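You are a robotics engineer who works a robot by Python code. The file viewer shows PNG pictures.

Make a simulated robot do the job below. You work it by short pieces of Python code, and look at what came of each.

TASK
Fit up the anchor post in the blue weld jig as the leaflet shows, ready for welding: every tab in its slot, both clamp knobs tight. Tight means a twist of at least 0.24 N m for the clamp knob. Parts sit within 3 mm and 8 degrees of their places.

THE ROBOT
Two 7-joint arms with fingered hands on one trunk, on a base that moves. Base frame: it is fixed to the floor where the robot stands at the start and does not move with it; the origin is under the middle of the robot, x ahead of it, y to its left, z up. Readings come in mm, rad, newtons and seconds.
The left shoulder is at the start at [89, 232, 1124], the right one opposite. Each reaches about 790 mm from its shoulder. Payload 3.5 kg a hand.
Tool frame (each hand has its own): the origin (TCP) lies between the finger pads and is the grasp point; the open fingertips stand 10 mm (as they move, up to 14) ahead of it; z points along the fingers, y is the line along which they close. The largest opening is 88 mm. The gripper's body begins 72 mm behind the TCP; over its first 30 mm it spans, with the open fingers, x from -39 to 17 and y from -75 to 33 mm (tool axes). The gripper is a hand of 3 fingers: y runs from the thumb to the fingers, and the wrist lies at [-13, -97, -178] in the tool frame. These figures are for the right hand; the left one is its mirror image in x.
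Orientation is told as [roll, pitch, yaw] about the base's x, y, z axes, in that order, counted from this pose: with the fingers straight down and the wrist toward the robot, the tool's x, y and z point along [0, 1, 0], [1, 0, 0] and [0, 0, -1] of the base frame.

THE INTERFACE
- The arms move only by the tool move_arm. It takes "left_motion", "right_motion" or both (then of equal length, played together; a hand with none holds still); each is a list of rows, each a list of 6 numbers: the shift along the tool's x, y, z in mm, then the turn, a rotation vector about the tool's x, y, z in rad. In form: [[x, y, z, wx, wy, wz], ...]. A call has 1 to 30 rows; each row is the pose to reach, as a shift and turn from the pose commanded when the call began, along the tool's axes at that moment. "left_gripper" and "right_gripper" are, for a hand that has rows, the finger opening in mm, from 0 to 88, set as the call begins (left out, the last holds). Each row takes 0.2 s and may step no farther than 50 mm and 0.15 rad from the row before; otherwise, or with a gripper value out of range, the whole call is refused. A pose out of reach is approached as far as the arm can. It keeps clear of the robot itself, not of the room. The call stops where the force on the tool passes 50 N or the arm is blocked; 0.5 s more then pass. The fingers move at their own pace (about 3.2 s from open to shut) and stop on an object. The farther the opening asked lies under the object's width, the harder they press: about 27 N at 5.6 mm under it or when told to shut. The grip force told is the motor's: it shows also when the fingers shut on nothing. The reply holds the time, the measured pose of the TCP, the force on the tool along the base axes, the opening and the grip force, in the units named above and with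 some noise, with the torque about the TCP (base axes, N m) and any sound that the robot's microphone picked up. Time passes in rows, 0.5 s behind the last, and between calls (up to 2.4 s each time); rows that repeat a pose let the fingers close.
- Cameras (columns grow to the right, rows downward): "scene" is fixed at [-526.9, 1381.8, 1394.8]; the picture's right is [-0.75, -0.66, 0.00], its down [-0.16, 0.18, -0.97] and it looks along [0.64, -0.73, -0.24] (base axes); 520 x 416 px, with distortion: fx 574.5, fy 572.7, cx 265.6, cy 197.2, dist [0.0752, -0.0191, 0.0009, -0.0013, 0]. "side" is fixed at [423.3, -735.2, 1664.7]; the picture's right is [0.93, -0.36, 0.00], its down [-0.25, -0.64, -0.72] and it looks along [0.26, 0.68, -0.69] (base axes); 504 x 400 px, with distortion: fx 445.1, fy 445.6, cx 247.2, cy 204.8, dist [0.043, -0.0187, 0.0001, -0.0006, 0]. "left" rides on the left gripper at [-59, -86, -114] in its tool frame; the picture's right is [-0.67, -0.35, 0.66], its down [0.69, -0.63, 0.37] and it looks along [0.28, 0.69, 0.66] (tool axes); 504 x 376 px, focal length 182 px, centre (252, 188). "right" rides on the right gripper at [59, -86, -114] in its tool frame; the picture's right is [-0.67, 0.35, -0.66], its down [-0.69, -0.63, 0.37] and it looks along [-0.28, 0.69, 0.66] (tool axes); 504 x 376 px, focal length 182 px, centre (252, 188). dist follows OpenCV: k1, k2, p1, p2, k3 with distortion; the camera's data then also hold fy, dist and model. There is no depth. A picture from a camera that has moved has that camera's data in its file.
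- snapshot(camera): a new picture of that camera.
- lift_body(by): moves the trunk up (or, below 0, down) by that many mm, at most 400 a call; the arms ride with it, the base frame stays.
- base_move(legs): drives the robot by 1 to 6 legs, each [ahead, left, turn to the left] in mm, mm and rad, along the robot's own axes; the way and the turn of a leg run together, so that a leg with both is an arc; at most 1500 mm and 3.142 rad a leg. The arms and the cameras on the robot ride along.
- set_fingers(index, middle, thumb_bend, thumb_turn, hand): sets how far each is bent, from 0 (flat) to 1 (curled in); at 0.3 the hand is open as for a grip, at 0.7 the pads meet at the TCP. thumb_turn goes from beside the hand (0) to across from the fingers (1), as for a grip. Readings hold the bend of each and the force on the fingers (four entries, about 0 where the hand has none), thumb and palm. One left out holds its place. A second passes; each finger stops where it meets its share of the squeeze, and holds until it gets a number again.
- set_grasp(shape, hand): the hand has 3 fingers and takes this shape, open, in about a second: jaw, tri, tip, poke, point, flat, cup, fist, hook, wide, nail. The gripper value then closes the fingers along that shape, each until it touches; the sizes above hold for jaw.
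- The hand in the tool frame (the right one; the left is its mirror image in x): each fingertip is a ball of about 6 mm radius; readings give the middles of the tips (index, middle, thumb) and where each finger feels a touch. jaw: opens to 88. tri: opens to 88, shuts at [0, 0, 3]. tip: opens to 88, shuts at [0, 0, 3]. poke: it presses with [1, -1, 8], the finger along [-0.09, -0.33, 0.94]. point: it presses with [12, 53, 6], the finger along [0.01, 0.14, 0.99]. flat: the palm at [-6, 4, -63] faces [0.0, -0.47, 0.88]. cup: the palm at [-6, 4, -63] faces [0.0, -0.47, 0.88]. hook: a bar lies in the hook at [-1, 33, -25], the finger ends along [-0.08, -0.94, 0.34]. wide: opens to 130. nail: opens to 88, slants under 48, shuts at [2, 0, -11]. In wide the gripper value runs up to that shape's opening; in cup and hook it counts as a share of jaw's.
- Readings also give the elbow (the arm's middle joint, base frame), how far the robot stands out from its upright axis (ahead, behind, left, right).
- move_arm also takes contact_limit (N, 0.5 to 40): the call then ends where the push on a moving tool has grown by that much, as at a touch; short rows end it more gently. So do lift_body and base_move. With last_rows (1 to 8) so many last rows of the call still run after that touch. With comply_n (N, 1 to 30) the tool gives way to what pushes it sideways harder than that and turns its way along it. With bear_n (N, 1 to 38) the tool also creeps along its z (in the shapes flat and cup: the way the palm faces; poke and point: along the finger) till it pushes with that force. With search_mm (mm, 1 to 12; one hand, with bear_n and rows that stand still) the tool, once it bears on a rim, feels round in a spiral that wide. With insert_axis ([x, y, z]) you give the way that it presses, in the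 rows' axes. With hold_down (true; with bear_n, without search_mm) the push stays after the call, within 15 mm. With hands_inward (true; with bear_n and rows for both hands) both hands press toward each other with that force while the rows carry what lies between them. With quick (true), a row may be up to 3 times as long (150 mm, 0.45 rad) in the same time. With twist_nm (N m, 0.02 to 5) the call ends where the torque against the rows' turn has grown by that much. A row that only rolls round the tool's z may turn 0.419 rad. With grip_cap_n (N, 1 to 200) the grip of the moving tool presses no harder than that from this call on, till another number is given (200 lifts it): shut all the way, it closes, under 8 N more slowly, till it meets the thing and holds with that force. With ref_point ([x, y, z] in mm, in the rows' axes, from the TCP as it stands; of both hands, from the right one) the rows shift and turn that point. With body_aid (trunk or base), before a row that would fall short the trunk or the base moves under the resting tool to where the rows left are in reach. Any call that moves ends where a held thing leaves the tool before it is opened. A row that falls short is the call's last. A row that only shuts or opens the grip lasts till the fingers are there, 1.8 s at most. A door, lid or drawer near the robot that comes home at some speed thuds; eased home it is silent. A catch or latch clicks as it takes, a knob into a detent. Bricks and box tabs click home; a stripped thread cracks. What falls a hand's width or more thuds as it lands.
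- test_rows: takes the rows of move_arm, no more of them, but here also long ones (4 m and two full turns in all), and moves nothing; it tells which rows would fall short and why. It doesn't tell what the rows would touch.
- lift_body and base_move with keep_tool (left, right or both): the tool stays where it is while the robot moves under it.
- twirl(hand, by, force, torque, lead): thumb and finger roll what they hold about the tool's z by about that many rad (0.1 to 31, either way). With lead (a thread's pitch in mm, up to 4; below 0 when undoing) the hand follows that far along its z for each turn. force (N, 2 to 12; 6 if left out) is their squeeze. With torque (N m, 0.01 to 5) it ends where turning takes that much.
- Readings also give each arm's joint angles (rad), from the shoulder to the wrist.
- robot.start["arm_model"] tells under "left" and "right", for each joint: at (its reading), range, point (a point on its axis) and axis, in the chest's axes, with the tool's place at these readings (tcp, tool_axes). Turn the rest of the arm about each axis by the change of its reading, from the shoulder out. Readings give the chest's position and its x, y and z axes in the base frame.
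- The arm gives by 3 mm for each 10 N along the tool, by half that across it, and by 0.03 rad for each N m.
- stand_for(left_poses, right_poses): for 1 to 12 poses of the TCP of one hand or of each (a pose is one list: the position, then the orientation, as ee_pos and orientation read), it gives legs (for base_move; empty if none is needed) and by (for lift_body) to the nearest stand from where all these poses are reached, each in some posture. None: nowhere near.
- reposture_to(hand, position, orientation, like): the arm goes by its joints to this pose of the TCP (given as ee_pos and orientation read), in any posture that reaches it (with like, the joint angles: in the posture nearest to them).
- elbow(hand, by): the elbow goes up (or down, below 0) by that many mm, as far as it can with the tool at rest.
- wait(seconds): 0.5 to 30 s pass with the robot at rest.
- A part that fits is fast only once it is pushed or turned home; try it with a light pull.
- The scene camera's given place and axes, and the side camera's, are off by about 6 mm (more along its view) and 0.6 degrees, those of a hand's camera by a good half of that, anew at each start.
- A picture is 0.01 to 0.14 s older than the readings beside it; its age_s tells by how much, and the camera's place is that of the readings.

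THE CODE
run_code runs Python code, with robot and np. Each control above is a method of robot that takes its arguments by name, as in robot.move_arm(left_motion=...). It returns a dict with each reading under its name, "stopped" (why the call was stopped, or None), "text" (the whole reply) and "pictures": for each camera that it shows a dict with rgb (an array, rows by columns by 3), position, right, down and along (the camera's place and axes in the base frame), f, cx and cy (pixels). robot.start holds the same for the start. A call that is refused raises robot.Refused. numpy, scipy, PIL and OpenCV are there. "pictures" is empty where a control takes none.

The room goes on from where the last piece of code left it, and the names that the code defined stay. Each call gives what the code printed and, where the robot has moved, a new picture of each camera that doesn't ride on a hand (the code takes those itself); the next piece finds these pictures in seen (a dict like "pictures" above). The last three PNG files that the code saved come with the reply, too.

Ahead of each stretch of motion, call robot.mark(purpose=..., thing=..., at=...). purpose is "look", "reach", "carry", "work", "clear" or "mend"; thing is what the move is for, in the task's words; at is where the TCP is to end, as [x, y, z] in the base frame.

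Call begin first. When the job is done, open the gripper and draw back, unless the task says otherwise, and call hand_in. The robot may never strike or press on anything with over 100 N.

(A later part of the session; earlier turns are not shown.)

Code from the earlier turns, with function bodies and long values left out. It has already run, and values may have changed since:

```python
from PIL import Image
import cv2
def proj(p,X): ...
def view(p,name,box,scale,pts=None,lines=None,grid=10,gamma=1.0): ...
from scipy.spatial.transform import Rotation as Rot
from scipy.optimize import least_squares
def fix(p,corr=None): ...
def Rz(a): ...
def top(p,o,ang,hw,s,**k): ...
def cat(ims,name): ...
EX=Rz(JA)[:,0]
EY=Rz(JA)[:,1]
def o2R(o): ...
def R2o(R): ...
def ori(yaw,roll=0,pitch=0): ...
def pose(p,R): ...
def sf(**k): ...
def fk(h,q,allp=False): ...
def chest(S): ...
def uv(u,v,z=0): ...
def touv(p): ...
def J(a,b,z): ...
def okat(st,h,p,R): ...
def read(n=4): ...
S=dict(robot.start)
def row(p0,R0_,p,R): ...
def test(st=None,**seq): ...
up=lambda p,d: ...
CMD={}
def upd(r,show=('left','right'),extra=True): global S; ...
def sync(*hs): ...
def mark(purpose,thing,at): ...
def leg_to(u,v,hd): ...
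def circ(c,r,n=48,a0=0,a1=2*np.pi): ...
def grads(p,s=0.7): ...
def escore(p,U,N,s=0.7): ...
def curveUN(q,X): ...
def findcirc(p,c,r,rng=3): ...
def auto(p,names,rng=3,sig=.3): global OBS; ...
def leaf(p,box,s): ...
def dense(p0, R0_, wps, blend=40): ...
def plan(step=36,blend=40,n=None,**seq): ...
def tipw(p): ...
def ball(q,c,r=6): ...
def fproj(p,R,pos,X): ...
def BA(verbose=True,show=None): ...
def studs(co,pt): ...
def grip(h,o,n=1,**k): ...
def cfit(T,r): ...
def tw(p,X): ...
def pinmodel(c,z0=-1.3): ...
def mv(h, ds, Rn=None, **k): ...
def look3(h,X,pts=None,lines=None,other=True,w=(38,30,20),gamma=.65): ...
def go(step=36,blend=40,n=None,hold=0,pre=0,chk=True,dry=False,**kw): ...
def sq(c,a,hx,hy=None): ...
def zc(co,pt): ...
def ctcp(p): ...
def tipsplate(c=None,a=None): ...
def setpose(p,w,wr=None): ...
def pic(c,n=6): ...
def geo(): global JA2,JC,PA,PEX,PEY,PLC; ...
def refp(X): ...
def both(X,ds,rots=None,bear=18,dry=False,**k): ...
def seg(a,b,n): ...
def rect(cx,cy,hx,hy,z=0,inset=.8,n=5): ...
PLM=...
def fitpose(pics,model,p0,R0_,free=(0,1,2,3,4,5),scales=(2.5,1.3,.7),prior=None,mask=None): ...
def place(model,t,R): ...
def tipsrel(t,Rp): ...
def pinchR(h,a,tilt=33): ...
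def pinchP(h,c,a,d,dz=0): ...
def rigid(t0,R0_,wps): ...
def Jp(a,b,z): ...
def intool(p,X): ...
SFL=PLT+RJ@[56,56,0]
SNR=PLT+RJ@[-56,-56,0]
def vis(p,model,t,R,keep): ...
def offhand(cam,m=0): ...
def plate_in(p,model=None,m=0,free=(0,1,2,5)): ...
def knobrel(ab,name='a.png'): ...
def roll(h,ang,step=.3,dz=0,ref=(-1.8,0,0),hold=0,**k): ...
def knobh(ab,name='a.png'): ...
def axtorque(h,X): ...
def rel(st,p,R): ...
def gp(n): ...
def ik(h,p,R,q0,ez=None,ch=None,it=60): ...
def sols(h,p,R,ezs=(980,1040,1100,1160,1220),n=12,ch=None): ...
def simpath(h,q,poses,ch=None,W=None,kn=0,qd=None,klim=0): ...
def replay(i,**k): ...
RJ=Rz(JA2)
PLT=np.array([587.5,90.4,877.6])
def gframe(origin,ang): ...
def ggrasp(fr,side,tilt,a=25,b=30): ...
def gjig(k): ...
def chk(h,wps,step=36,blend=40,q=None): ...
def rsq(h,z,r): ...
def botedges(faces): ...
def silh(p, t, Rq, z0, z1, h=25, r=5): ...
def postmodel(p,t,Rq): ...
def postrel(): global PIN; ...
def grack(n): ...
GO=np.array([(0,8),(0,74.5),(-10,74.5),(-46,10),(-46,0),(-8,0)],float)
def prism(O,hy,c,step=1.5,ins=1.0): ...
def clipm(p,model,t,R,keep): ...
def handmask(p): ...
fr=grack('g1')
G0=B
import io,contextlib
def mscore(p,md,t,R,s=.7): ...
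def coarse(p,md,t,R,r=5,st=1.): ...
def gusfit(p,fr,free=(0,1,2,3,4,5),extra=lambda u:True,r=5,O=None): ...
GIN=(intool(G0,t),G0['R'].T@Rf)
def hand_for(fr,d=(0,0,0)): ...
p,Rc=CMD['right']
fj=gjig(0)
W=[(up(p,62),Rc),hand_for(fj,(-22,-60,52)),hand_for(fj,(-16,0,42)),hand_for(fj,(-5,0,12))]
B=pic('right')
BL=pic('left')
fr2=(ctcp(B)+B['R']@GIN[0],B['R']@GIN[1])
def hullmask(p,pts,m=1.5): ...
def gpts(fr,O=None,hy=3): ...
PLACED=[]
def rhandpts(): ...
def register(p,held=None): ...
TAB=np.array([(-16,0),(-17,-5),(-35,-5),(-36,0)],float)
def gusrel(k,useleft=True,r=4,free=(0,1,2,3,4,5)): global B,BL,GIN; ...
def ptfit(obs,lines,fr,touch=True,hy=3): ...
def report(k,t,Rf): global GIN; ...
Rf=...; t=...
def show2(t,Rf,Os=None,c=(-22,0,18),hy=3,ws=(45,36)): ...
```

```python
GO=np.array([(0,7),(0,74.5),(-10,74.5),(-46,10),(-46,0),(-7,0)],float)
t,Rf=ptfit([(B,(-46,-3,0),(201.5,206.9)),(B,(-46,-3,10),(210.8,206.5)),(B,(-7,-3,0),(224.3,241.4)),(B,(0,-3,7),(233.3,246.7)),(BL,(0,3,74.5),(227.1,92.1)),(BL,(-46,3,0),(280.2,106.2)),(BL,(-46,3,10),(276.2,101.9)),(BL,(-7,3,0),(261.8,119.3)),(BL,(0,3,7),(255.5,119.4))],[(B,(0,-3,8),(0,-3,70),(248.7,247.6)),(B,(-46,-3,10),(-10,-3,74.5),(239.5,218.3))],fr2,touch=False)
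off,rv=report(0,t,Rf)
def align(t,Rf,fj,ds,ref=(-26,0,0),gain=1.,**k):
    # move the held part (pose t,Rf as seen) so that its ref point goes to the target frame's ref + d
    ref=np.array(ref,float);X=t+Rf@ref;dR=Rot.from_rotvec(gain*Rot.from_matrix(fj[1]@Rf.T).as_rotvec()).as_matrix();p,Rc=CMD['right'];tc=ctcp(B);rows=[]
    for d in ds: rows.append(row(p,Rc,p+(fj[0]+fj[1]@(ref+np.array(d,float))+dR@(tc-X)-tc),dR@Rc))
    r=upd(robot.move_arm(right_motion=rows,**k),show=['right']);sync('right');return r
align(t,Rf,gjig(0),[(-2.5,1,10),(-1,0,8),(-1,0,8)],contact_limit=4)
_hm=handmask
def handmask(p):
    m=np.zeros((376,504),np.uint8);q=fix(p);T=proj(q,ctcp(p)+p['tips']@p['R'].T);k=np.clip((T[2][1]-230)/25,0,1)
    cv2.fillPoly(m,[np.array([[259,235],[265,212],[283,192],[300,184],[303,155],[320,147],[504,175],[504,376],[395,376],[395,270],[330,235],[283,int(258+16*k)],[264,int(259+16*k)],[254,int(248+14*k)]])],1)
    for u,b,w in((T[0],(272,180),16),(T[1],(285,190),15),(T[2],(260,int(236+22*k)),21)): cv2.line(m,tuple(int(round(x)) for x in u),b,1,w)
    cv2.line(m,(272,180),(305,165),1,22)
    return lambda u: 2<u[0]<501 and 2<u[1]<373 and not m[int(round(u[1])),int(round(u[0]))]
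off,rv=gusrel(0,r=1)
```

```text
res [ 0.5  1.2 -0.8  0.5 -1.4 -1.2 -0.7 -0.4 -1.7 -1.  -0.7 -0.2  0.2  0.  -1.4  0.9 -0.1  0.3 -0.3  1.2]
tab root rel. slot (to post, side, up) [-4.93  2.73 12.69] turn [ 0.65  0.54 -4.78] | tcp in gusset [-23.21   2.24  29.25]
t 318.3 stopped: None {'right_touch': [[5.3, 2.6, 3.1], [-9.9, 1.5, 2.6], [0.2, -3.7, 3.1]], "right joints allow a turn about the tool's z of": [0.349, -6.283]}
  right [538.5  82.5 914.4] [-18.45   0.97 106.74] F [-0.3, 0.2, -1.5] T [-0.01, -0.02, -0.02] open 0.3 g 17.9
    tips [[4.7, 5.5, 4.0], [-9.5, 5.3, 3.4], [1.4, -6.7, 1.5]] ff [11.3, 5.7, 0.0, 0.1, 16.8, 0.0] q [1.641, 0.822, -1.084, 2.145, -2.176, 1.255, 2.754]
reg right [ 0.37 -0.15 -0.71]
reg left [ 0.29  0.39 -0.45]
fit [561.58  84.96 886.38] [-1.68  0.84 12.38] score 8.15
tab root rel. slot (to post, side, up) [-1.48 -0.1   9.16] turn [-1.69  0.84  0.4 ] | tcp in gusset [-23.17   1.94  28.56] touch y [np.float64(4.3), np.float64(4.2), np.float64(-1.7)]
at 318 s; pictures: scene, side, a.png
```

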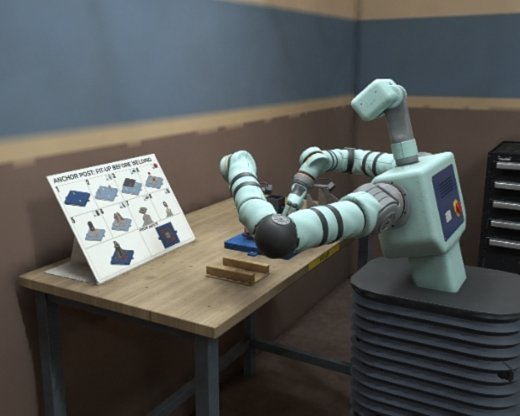

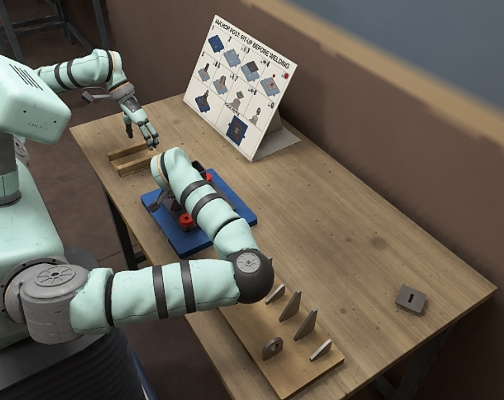

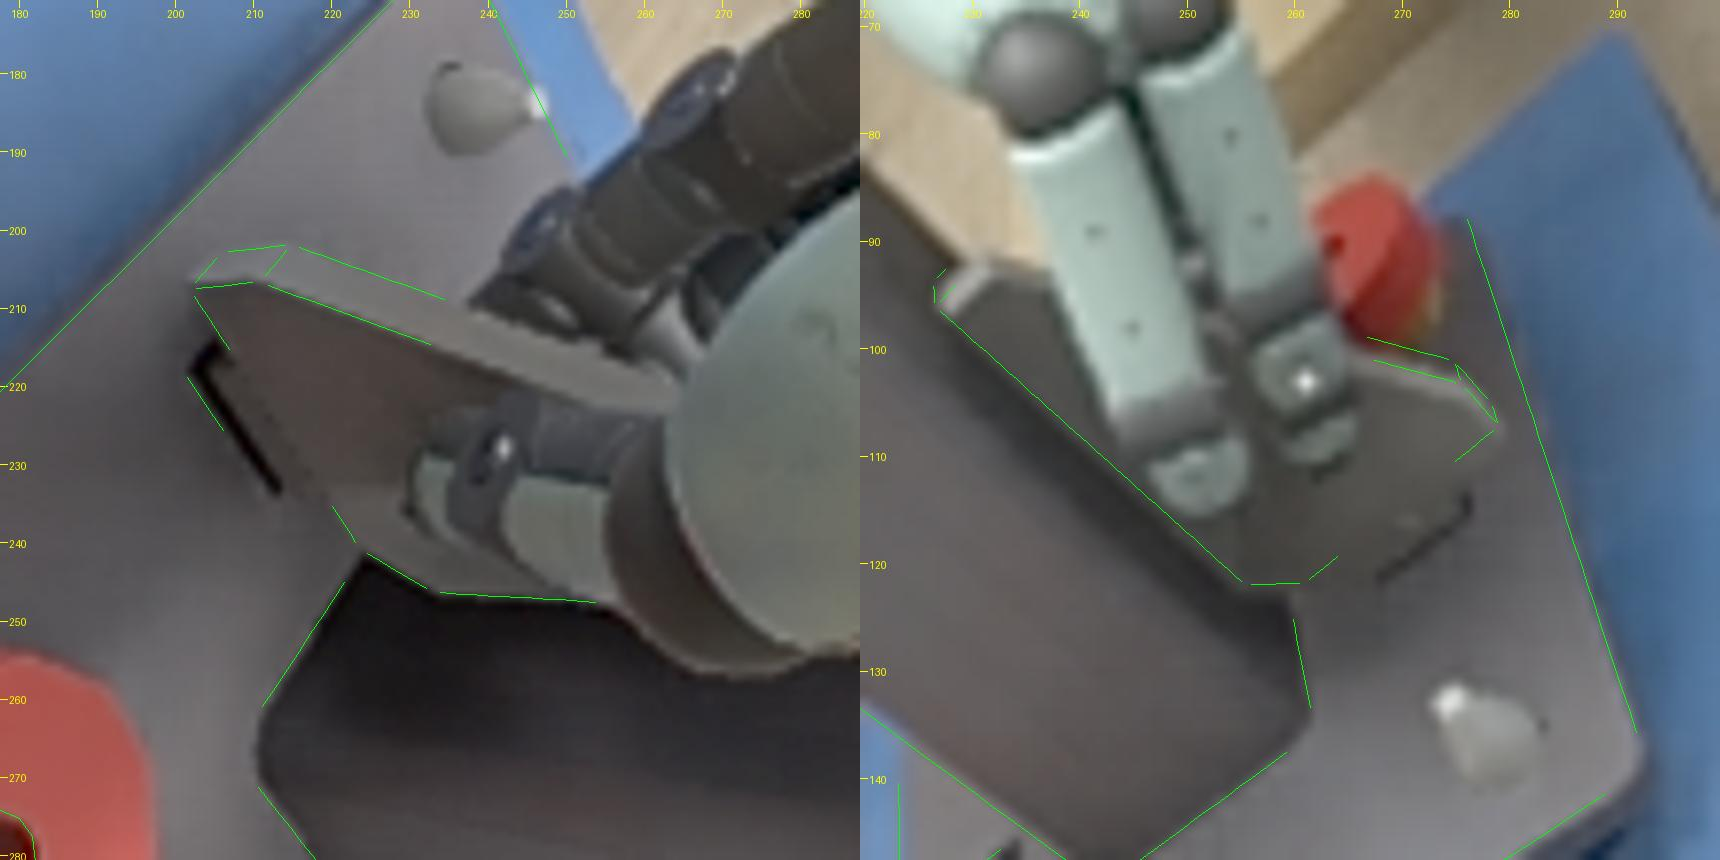

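```python
fj=gjig(0);d=fj[1]@[1.0,0.1,0]
r=mv('right',[d+[0,0,-z] for z in(1,2.2,3.5,5,6.5,8,9.5,11,12)],contact_limit=3.5)
off,rv=gusrel(0,r=1)
```

```text
t 319.7 stopped: stopped in row 5 (right hand): the force on the tool changed by as much as was asked; the commanded pose now lies on the row's line, as far along as the tool got {'right_touch': [[5.5, 2.7, 3.5], [-9.8, 2.5, 3.0], [-1.2, -2.5, 1.2]], "right joints allow a turn about the tool's z of": [0.349, -6.283], 'stopped in row 5 (right hand)': "the force on the tool changed by as much as was asked; the commanded pose now lies on the row's line, as far along as the tool got"}
  right [540.4  82.2 912.2] [-18.45   1.03 106.86] F [-1.1, 0.2, -0.9] T [0.01, 0.02, -0.03] open 1.7 g 18.0
    tips [[4.7, 5.5, 4.0], [-10.1, 6.3, 3.5], [-1.9, -7.2, 2.4]] ff [11.2, 6.6, 0.0, 0.1, 17.6, 0.1] q [1.634, 0.822, -1.084, 2.145, -2.18, 1.255, 2.752]
reg right [0.37 0.02 0.26]
reg left [ 0.29  0.77 -0.28]
fit [563.81  83.92 884.95] [-5.4  -1.15 13.99] score 7.1
tab root rel. slot (to post, side, up) [ 0.5  -2.32  6.82] turn [-5.38 -1.25  1.94] | tcp in gusset [-23.12   1.81  28.01] touch y [np.float64(4.7), np.float64(4.8), np.float64(-0.5)]
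at 320 s; pictures: scene, side, a.png
```

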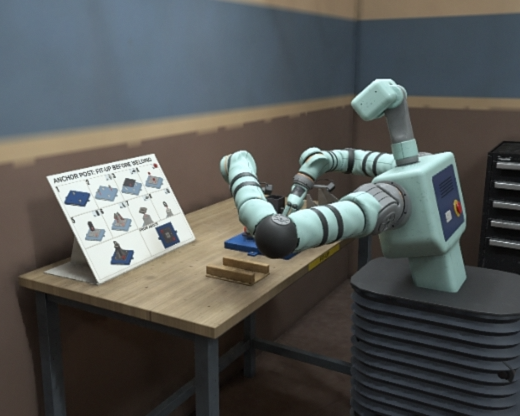

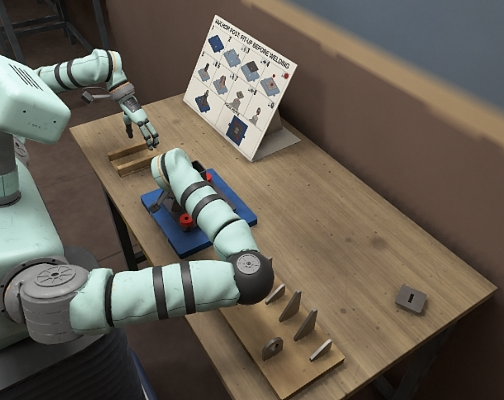

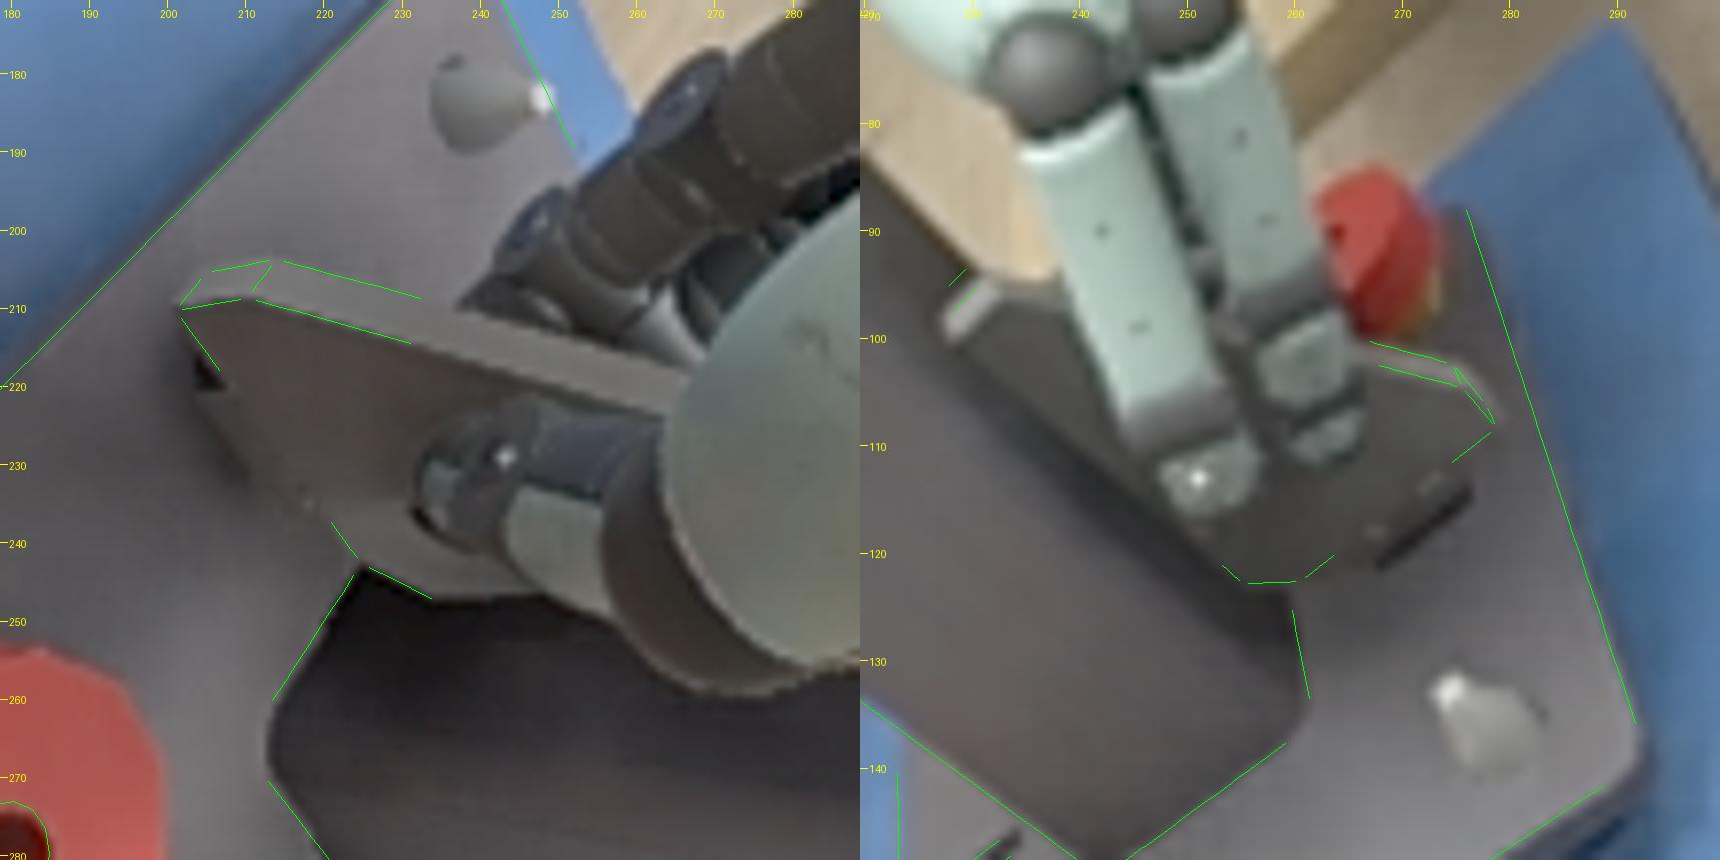

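```python
import inspect
print(GO,TAB)
off,rv=gusrel(0,True)
```

```text
[[  0.    7. ]
 [  0.   74.5]
 [-10.   74.5]
 [-46.   10. ]
 [-46.    0. ]
 [ -7.    0. ]] [[-16.   0.]
 [-17.  -5.]
 [-35.  -5.]
 [-36.   0.]]
reg right [0.36 0.02 0.28]
reg left [ 0.29  0.78 -0.27]
fit [563.16  83.95 884.  ] [-5.31  0.54 14.42] score 7.85
tab root rel. slot (to post, side, up) [-0.13 -2.34  6.65] turn [-5.32  0.43  2.44] | tcp in gusset [-23.27   1.81  28.24] touch y [np.float64(4.7), np.float64(4.7), np.float64(-0.6)]
at 320 s; pictures: a.png
```

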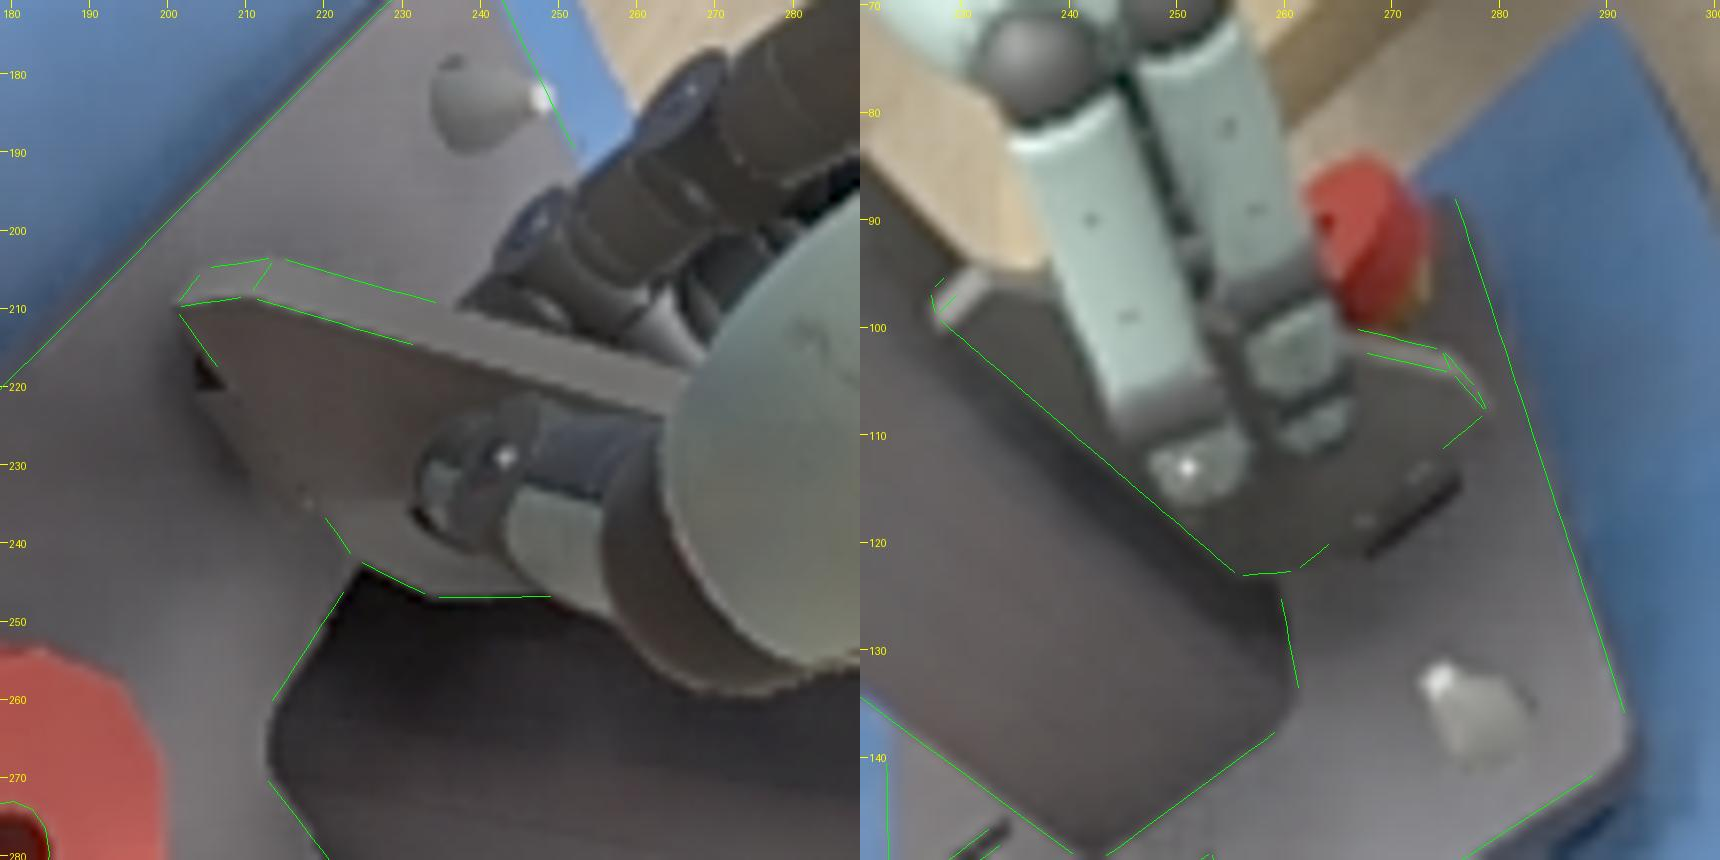

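```python
t,Rf=ctcp(B)+B['R']@GIN[0],B['R']@GIN[1]
fj=gjig(0)
slot=[np.array([[-36.15,-3.15,0],[-15.85,-3.15,0],[-15.85,3.15,0],[-36.15,3.15,0],[-36.15,-3.15,0]])@fj[1].T+fj[0]]
ims=[]
for p,w in((BL,18),(B,22)):
    u=proj(fix(p),fj[0]+fj[1]@[-26,0,3])[0].astype(int);box=(u[0]-w,u[1]-w,u[0]+w,u[1]+w)
    q=fix(p);q=dict(q);x=q['rgb'].astype(float);lo,hi=np.percentile(x[box[1]:box[3],box[0]:box[2]],[1,85]);q['rgb']=np.clip((x-lo)/(hi-lo)*235,0,255).astype(np.uint8)
    cc=Rf.T@(q['position']-t)
    for L in (None,slot+place(prism(TAB,3,cc)+prism(GO,3,cc),t,Rf)):
        view(q,'/tmp/1.jpg',box,240/w,lines=L);ims.append(Image.open('/tmp/1.jpg').copy())
cat(ims,'a.png')
print(S['right_touch'],S['right_fingertips'],S['right_finger forces'],S['right_opening'])
```

```text
[[5.5, 2.7, 3.5], [-9.8, 2.5, 3.0], [-1.2, -2.5, 1.2]] [[4.7, 5.5, 4.0], [-10.1, 6.3, 3.5], [-1.9, -7.2, 2.4]] [11.2, 6.6, 0.0, 0.1, 17.6, 0.1] 1.7
at 320 s; pictures: a.png
```

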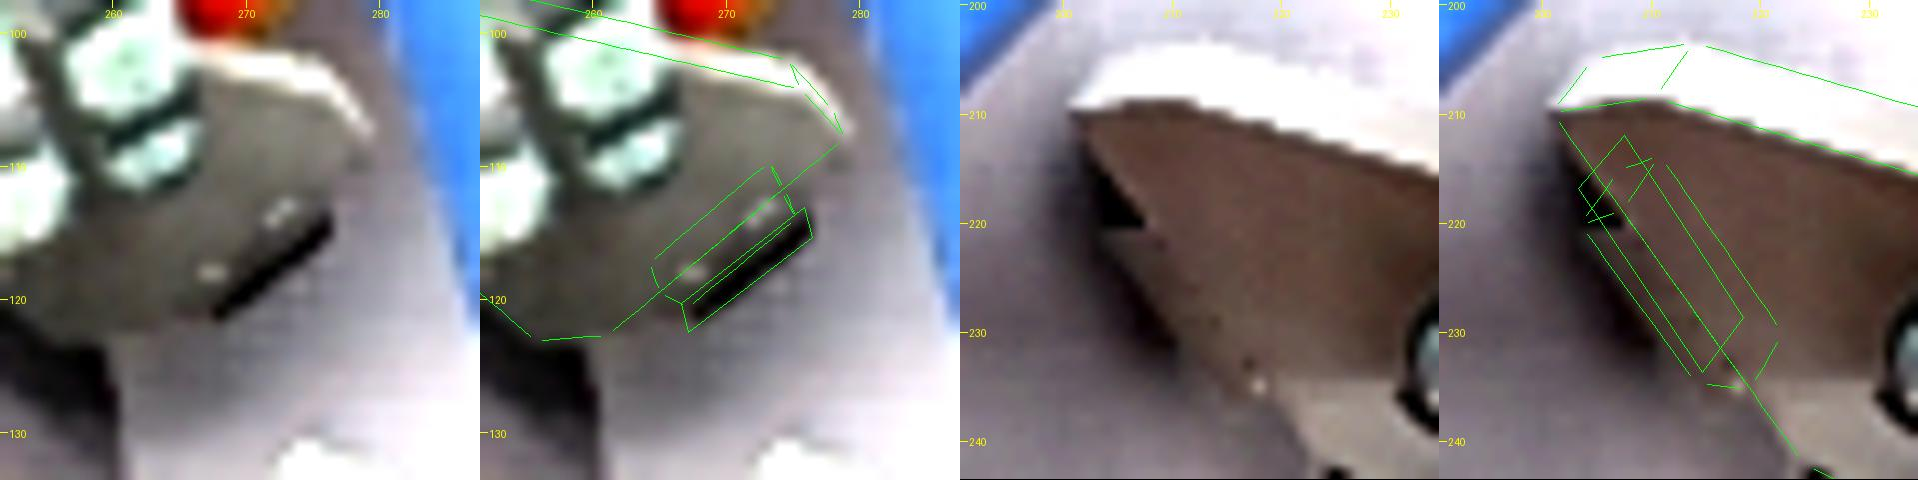

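```python
mark('carry','gusset',S['right_ee_pos']+[0,0,-6])
align(t,Rf,gjig(0),[(-0.6,-0.8,7.8),(-0.6,0.3,7.8),(-0.6,0.3,7.8)],contact_limit=6)
off,rv=gusrel(0,True,r=2)
def slotview(k,t=None,Rf=None,ws=(18,22)):
    if t is None: t,Rf=ctcp(B)+B['R']@GIN[0],B['R']@GIN[1]
    fj=gjig(k)
    slot=[np.array([[-36.15,-3.15,0],[-15.85,-3.15,0],[-15.85,3.15,0],[-36.15,3.15,0],[-36.15,-3.15,0]])@fj[1].T+fj[0]]
    ims=[]
    for p,w in zip((BL,B),ws):
        u=proj(fix(p),fj[0]+fj[1]@[-26,0,3])[0].astype(int);box=(u[0]-w,u[1]-w,u[0]+w,u[1]+w)
        q=dict(fix(p));x=q['rgb'].astype(float);lo,hi=np.percentile(x[box[1]:box[3],box[0]:box[2]],[1,85]);q['rgb']=np.clip((x-lo)/(hi-lo)*235,0,255).astype(np.uint8)
        cc=Rf.T@(q['position']-t)
        for L in (None,slot+place(prism(TAB,3,cc)+prism(GO,3,cc),t,Rf)):
            view(q,'/tmp/1.jpg',box,240/w,lines=L);ims.append(Image.open('/tmp/1.jpg').copy())
    cat(ims,'b.png')
slotview(0)
```

```text
t 320.6 stopped: None {'right_touch': [[2.5, 2.6, 3.6], [-8.1, 2.4, 3.2], [-1.1, -3.9, 1.9]], "right joints allow a turn about the tool's z of": [0.349, -5.061]}
  right [538.4  80.2 914.4] [-19.25  -4.64 103.99] F [-0.1, -0.2, -1.0] T [-0.01, -0.01, 0.0] open 2.1 g 18.1
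    tips [[3.7, 5.9, 3.0], [-9.4, 5.7, 2.7], [-1.9, -7.2, 2.4]] ff [11.1, 5.1, 0.0, 0.0, 16.8, 0.0] q [1.557, 0.85, -1.038, 2.201, -2.253, 1.194, 2.847]
reg right [-0.35 -1.45  0.07]
reg left [ 0.33  1.04 -0.36]
fit [563.2   85.06 886.14] [ 0.21  0.37 11.73] score 8.13
tab root rel. slot (to post, side, up) [ 0.12 -0.05  8.71] turn [ 0.21  0.37 -0.27] | tcp in gusset [-24.04   1.97  27.76] touch y [np.float64(4.8), np.float64(4.7), np.float64(-1.7)]
at 321 s; pictures: scene, side, a.png, b.png
```

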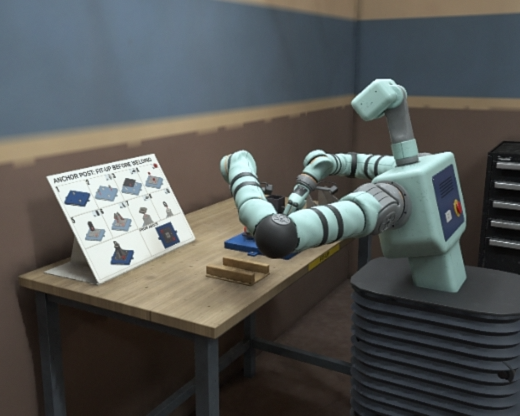

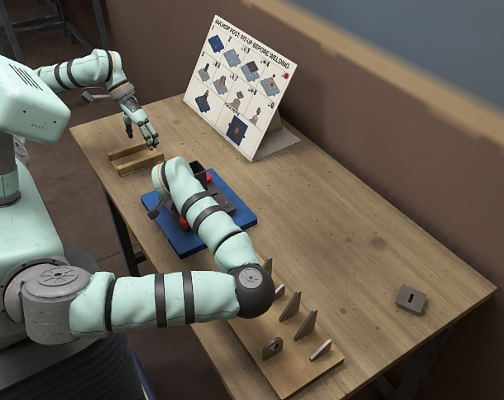

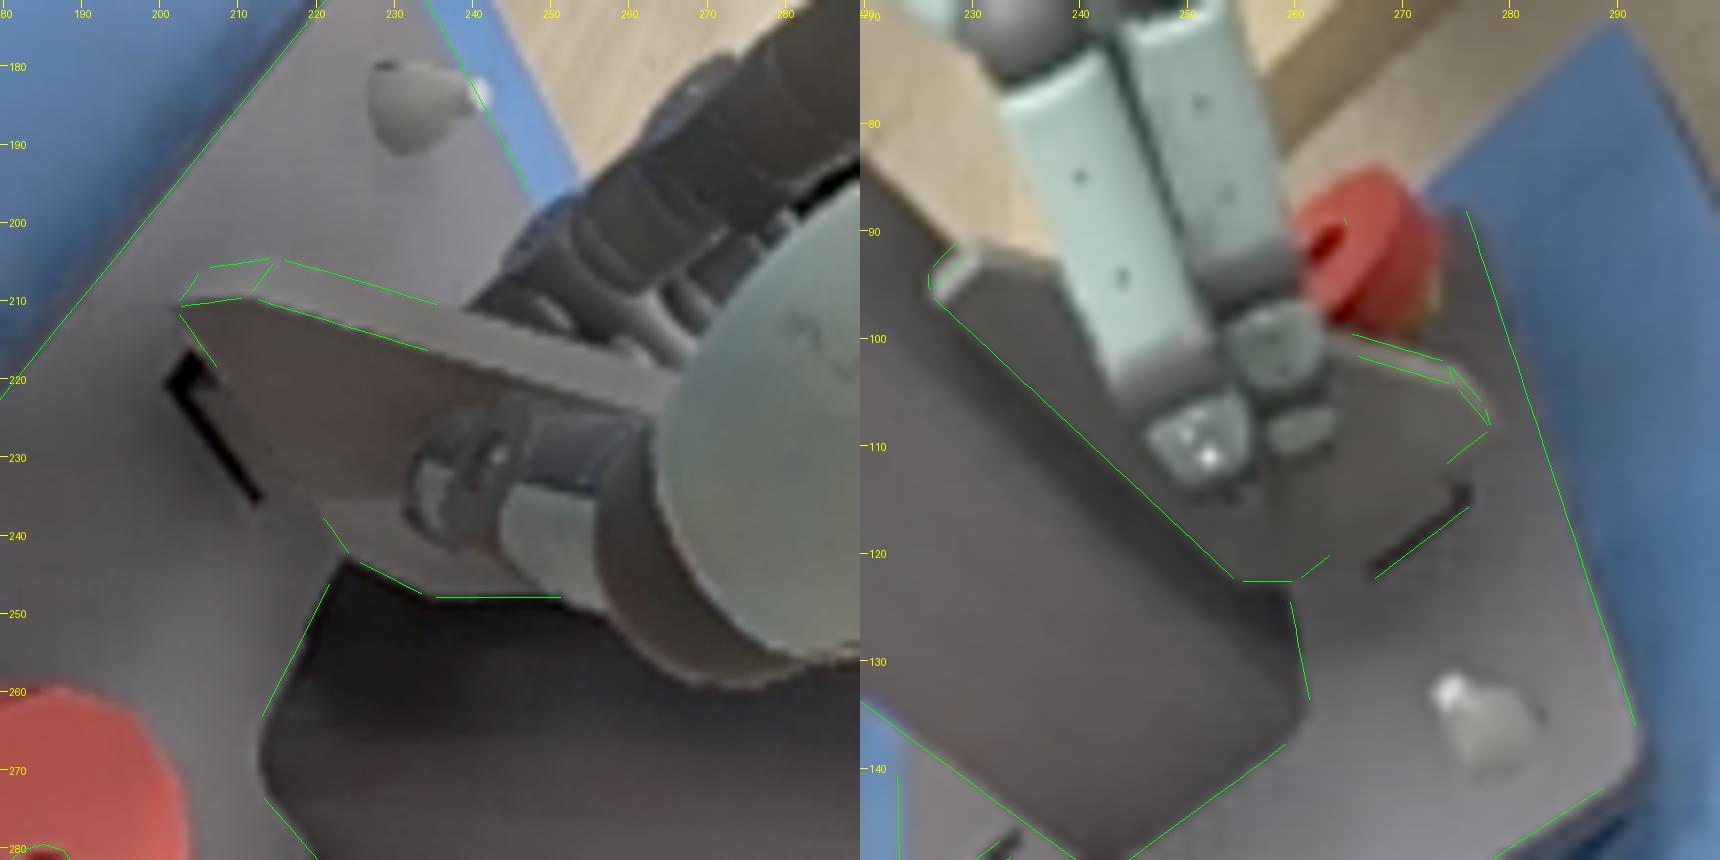

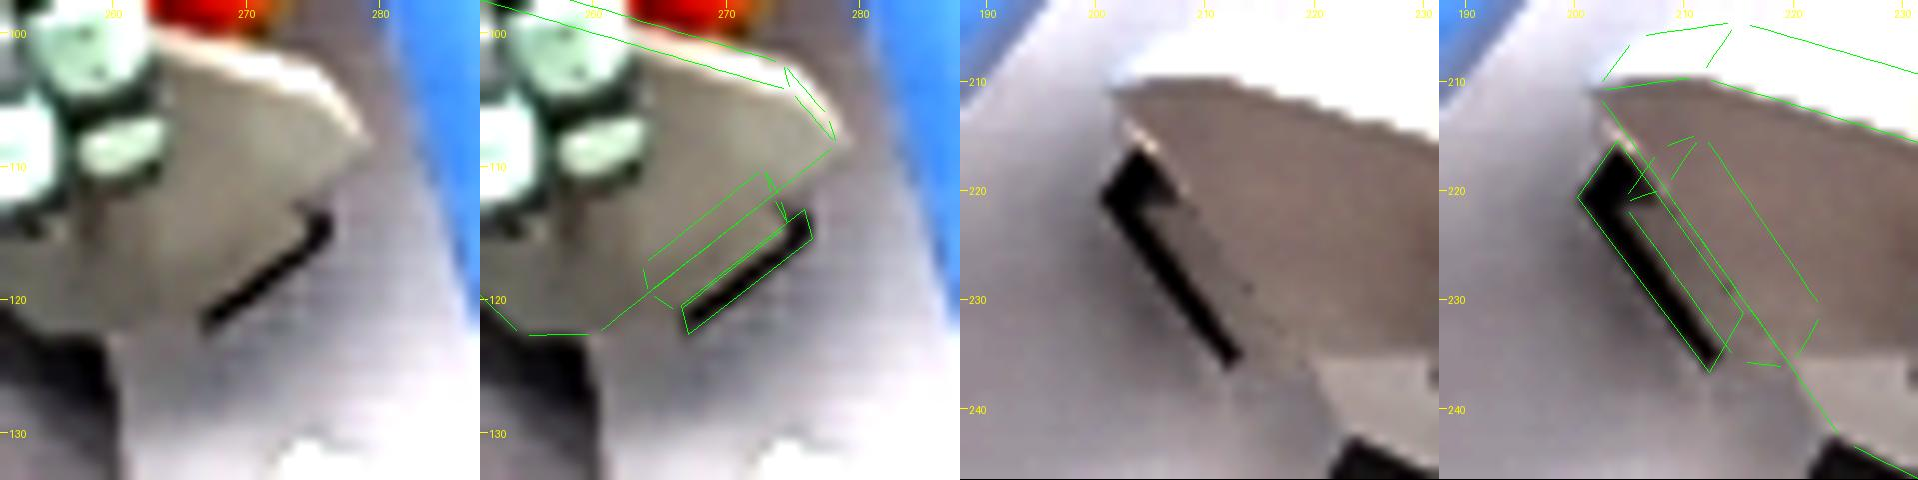

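```python
d=-0.4*EX
mv('right',[d+[0,0,-z] for z in (2,4,6,8,9.5)],contact_limit=4)
off,rv=gusrel(0,True,r=2);slotview(0)
```

```text
t 321.9 stopped: stopped in row 4 (right hand): the force on the tool changed by as much as was asked; the commanded pose now lies on the row's line, as far along as the tool got {'right_touch': [[2.4, 2.2, 2.9], [-8.0, 2.3, 2.7], [-0.7, -2.7, 1.8]], "right joints allow a turn about the tool's z of": [0.349, -5.061], 'stopped in row 4 (right hand)': "the force on the tool changed by as much as was asked; the commanded pose now lies on the row's line, as far along as the tool got"}
  right [538.7  80.6 911.5] [-19.25  -4.58 104.22] F [-1.2, -0.5, 0.4] T [-0.01, 0.02, 0.01] open 2.5 g 18.5
    tips [[3.7, 5.9, 3.0], [-9.4, 5.7, 2.7], [-1.9, -7.2, 2.4]] ff [11.9, 5.3, 0.0, 0.0, 17.4, 0.1] q [1.552, 0.848, -1.04, 2.199, -2.258, 1.192, 2.845]
reg right [-0.54 -1.21  0.63]
reg left [ 0.27  0.83 -0.3 ]
fit [563.25  84.97 883.84] [ 0.15  0.46 11.53] score 8.07
tab root rel. slot (to post, side, up) [ 0.15 -0.05  6.45] turn [ 0.15  0.46 -0.48] | tcp in gusset [-24.15   2.17  27.37] touch y [np.float64(4.6), np.float64(4.9), np.float64(-0.3)]
at 322 s; pictures: scene, side, a.png, b.png
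```

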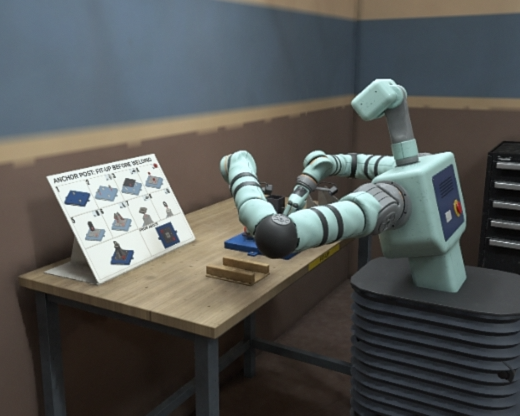

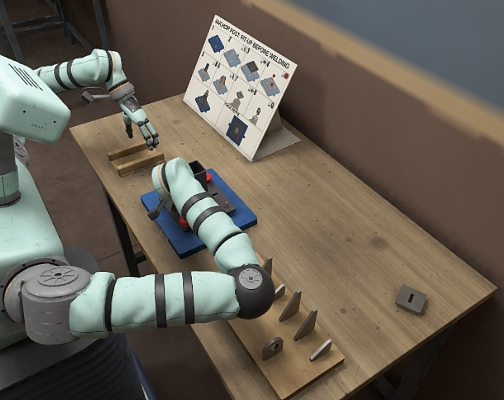

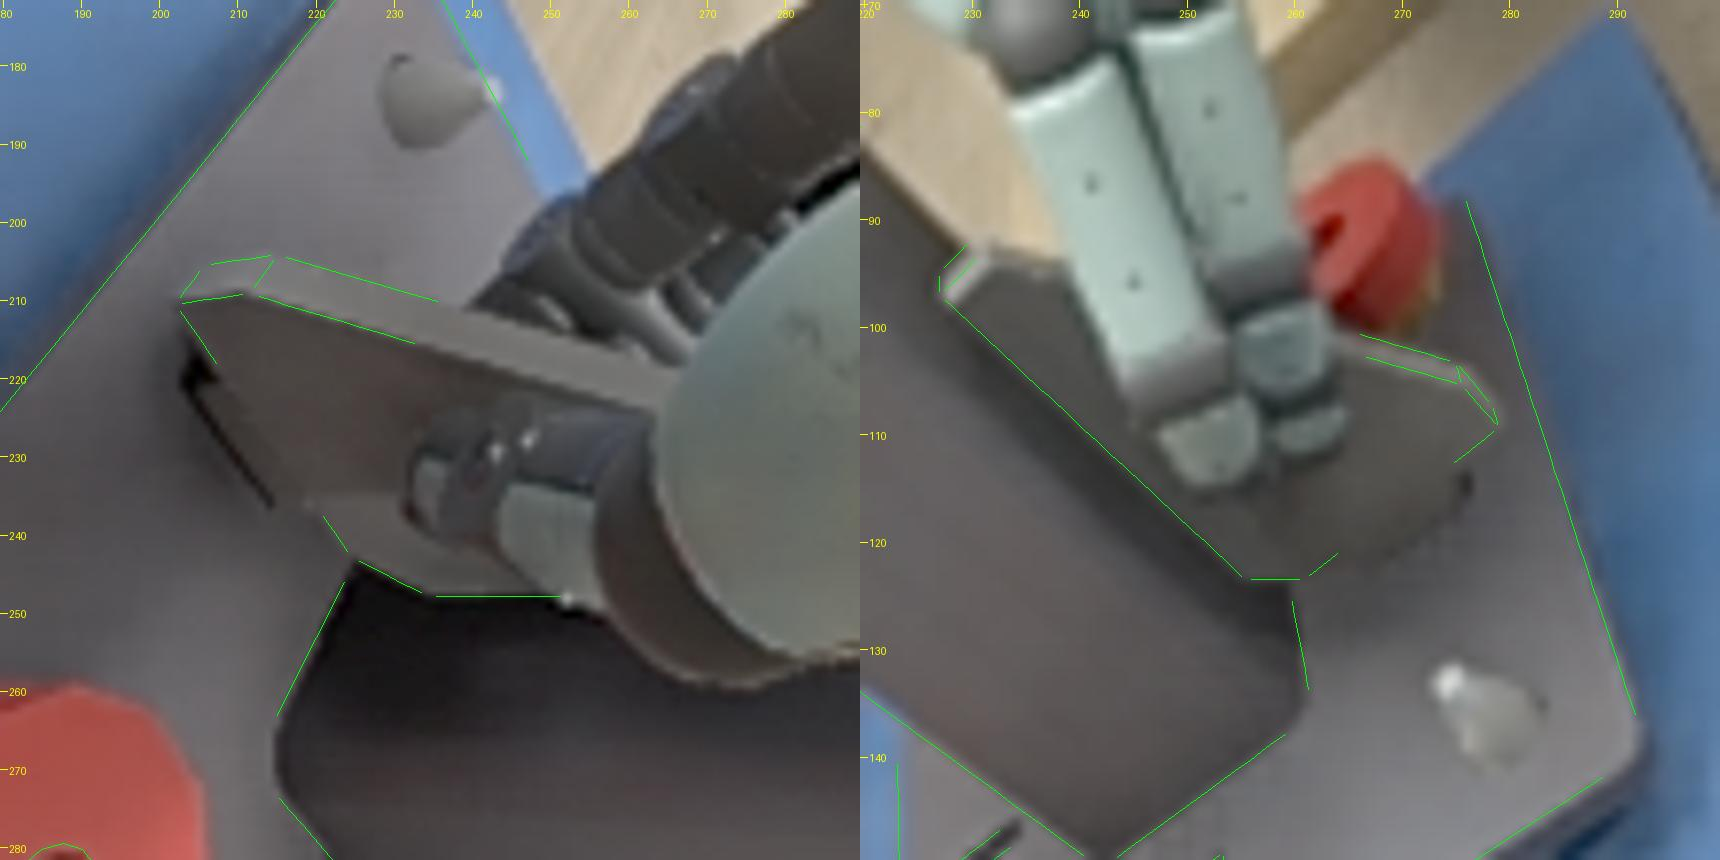

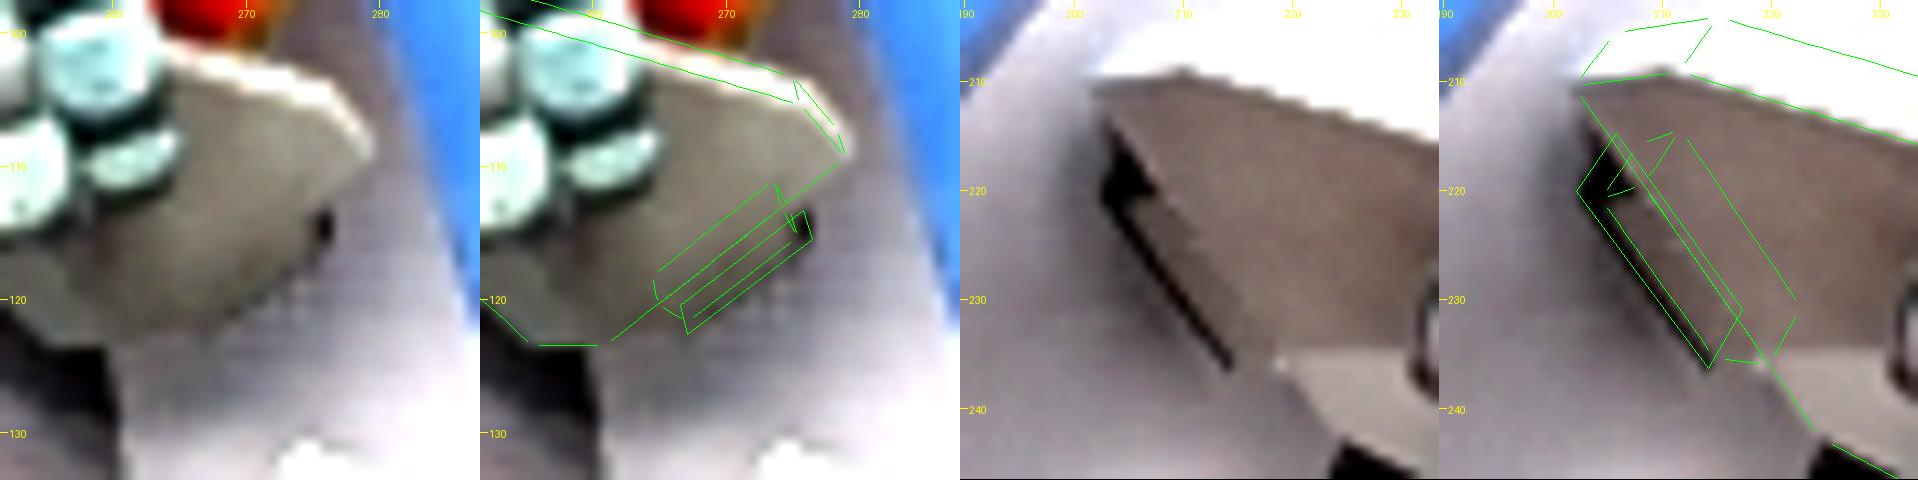

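```python
d=-1.5*EX-0.5*EY
mv('right',[d]+[d+[0,0,-z] for z in (1,2.5,4,5.5,7)],contact_limit=4)
off,rv=gusrel(0,True,r=2);slotview(0)
```

```text
t 323.3 stopped: stopped in row 5 (right hand): the force on the tool changed by as much as was asked; the commanded pose now lies on the row's line, as far along as the tool got {'right_touch': [[3.2, 3.0, 3.3], [-8.7, 3.1, 3.4], [-0.9, -2.7, 2.2]], "right joints allow a turn about the tool's z of": [0.349, -5.061], 'stopped in row 5 (right hand)': "the force on the tool changed by as much as was asked; the commanded pose now lies on the row's line, as far along as the tool got"}
  right [538.2  80.2 910.2] [-19.19  -4.58 104.22] F [-0.4, -0.9, -1.2] T [0.02, 0.01, 0.03] open 2.4 g 17.6
    tips [[3.7, 5.9, 3.0], [-9.4, 5.7, 2.7], [-1.9, -7.2, 2.4]] ff [11.9, 5.2, 0.1, 0.0, 17.3, 0.0] q [1.548, 0.846, -1.038, 2.206, -2.265, 1.197, 2.85]
reg right [-0.13 -1.49  0.48]
reg left [ 0.37  0.76 -0.54]
fit [561.98  84.95 881.77] [ 1.25  1.74 11.67] score 8.19
tab root rel. slot (to post, side, up) [-1.08  0.13  4.96] turn [ 1.25  1.74 -0.35] | tcp in gusset [-24.56   2.46  27.46] touch y [np.float64(5.6), np.float64(6.0), np.float64(-0.1)]
at 323 s; pictures: scene, side, a.png, b.png
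```

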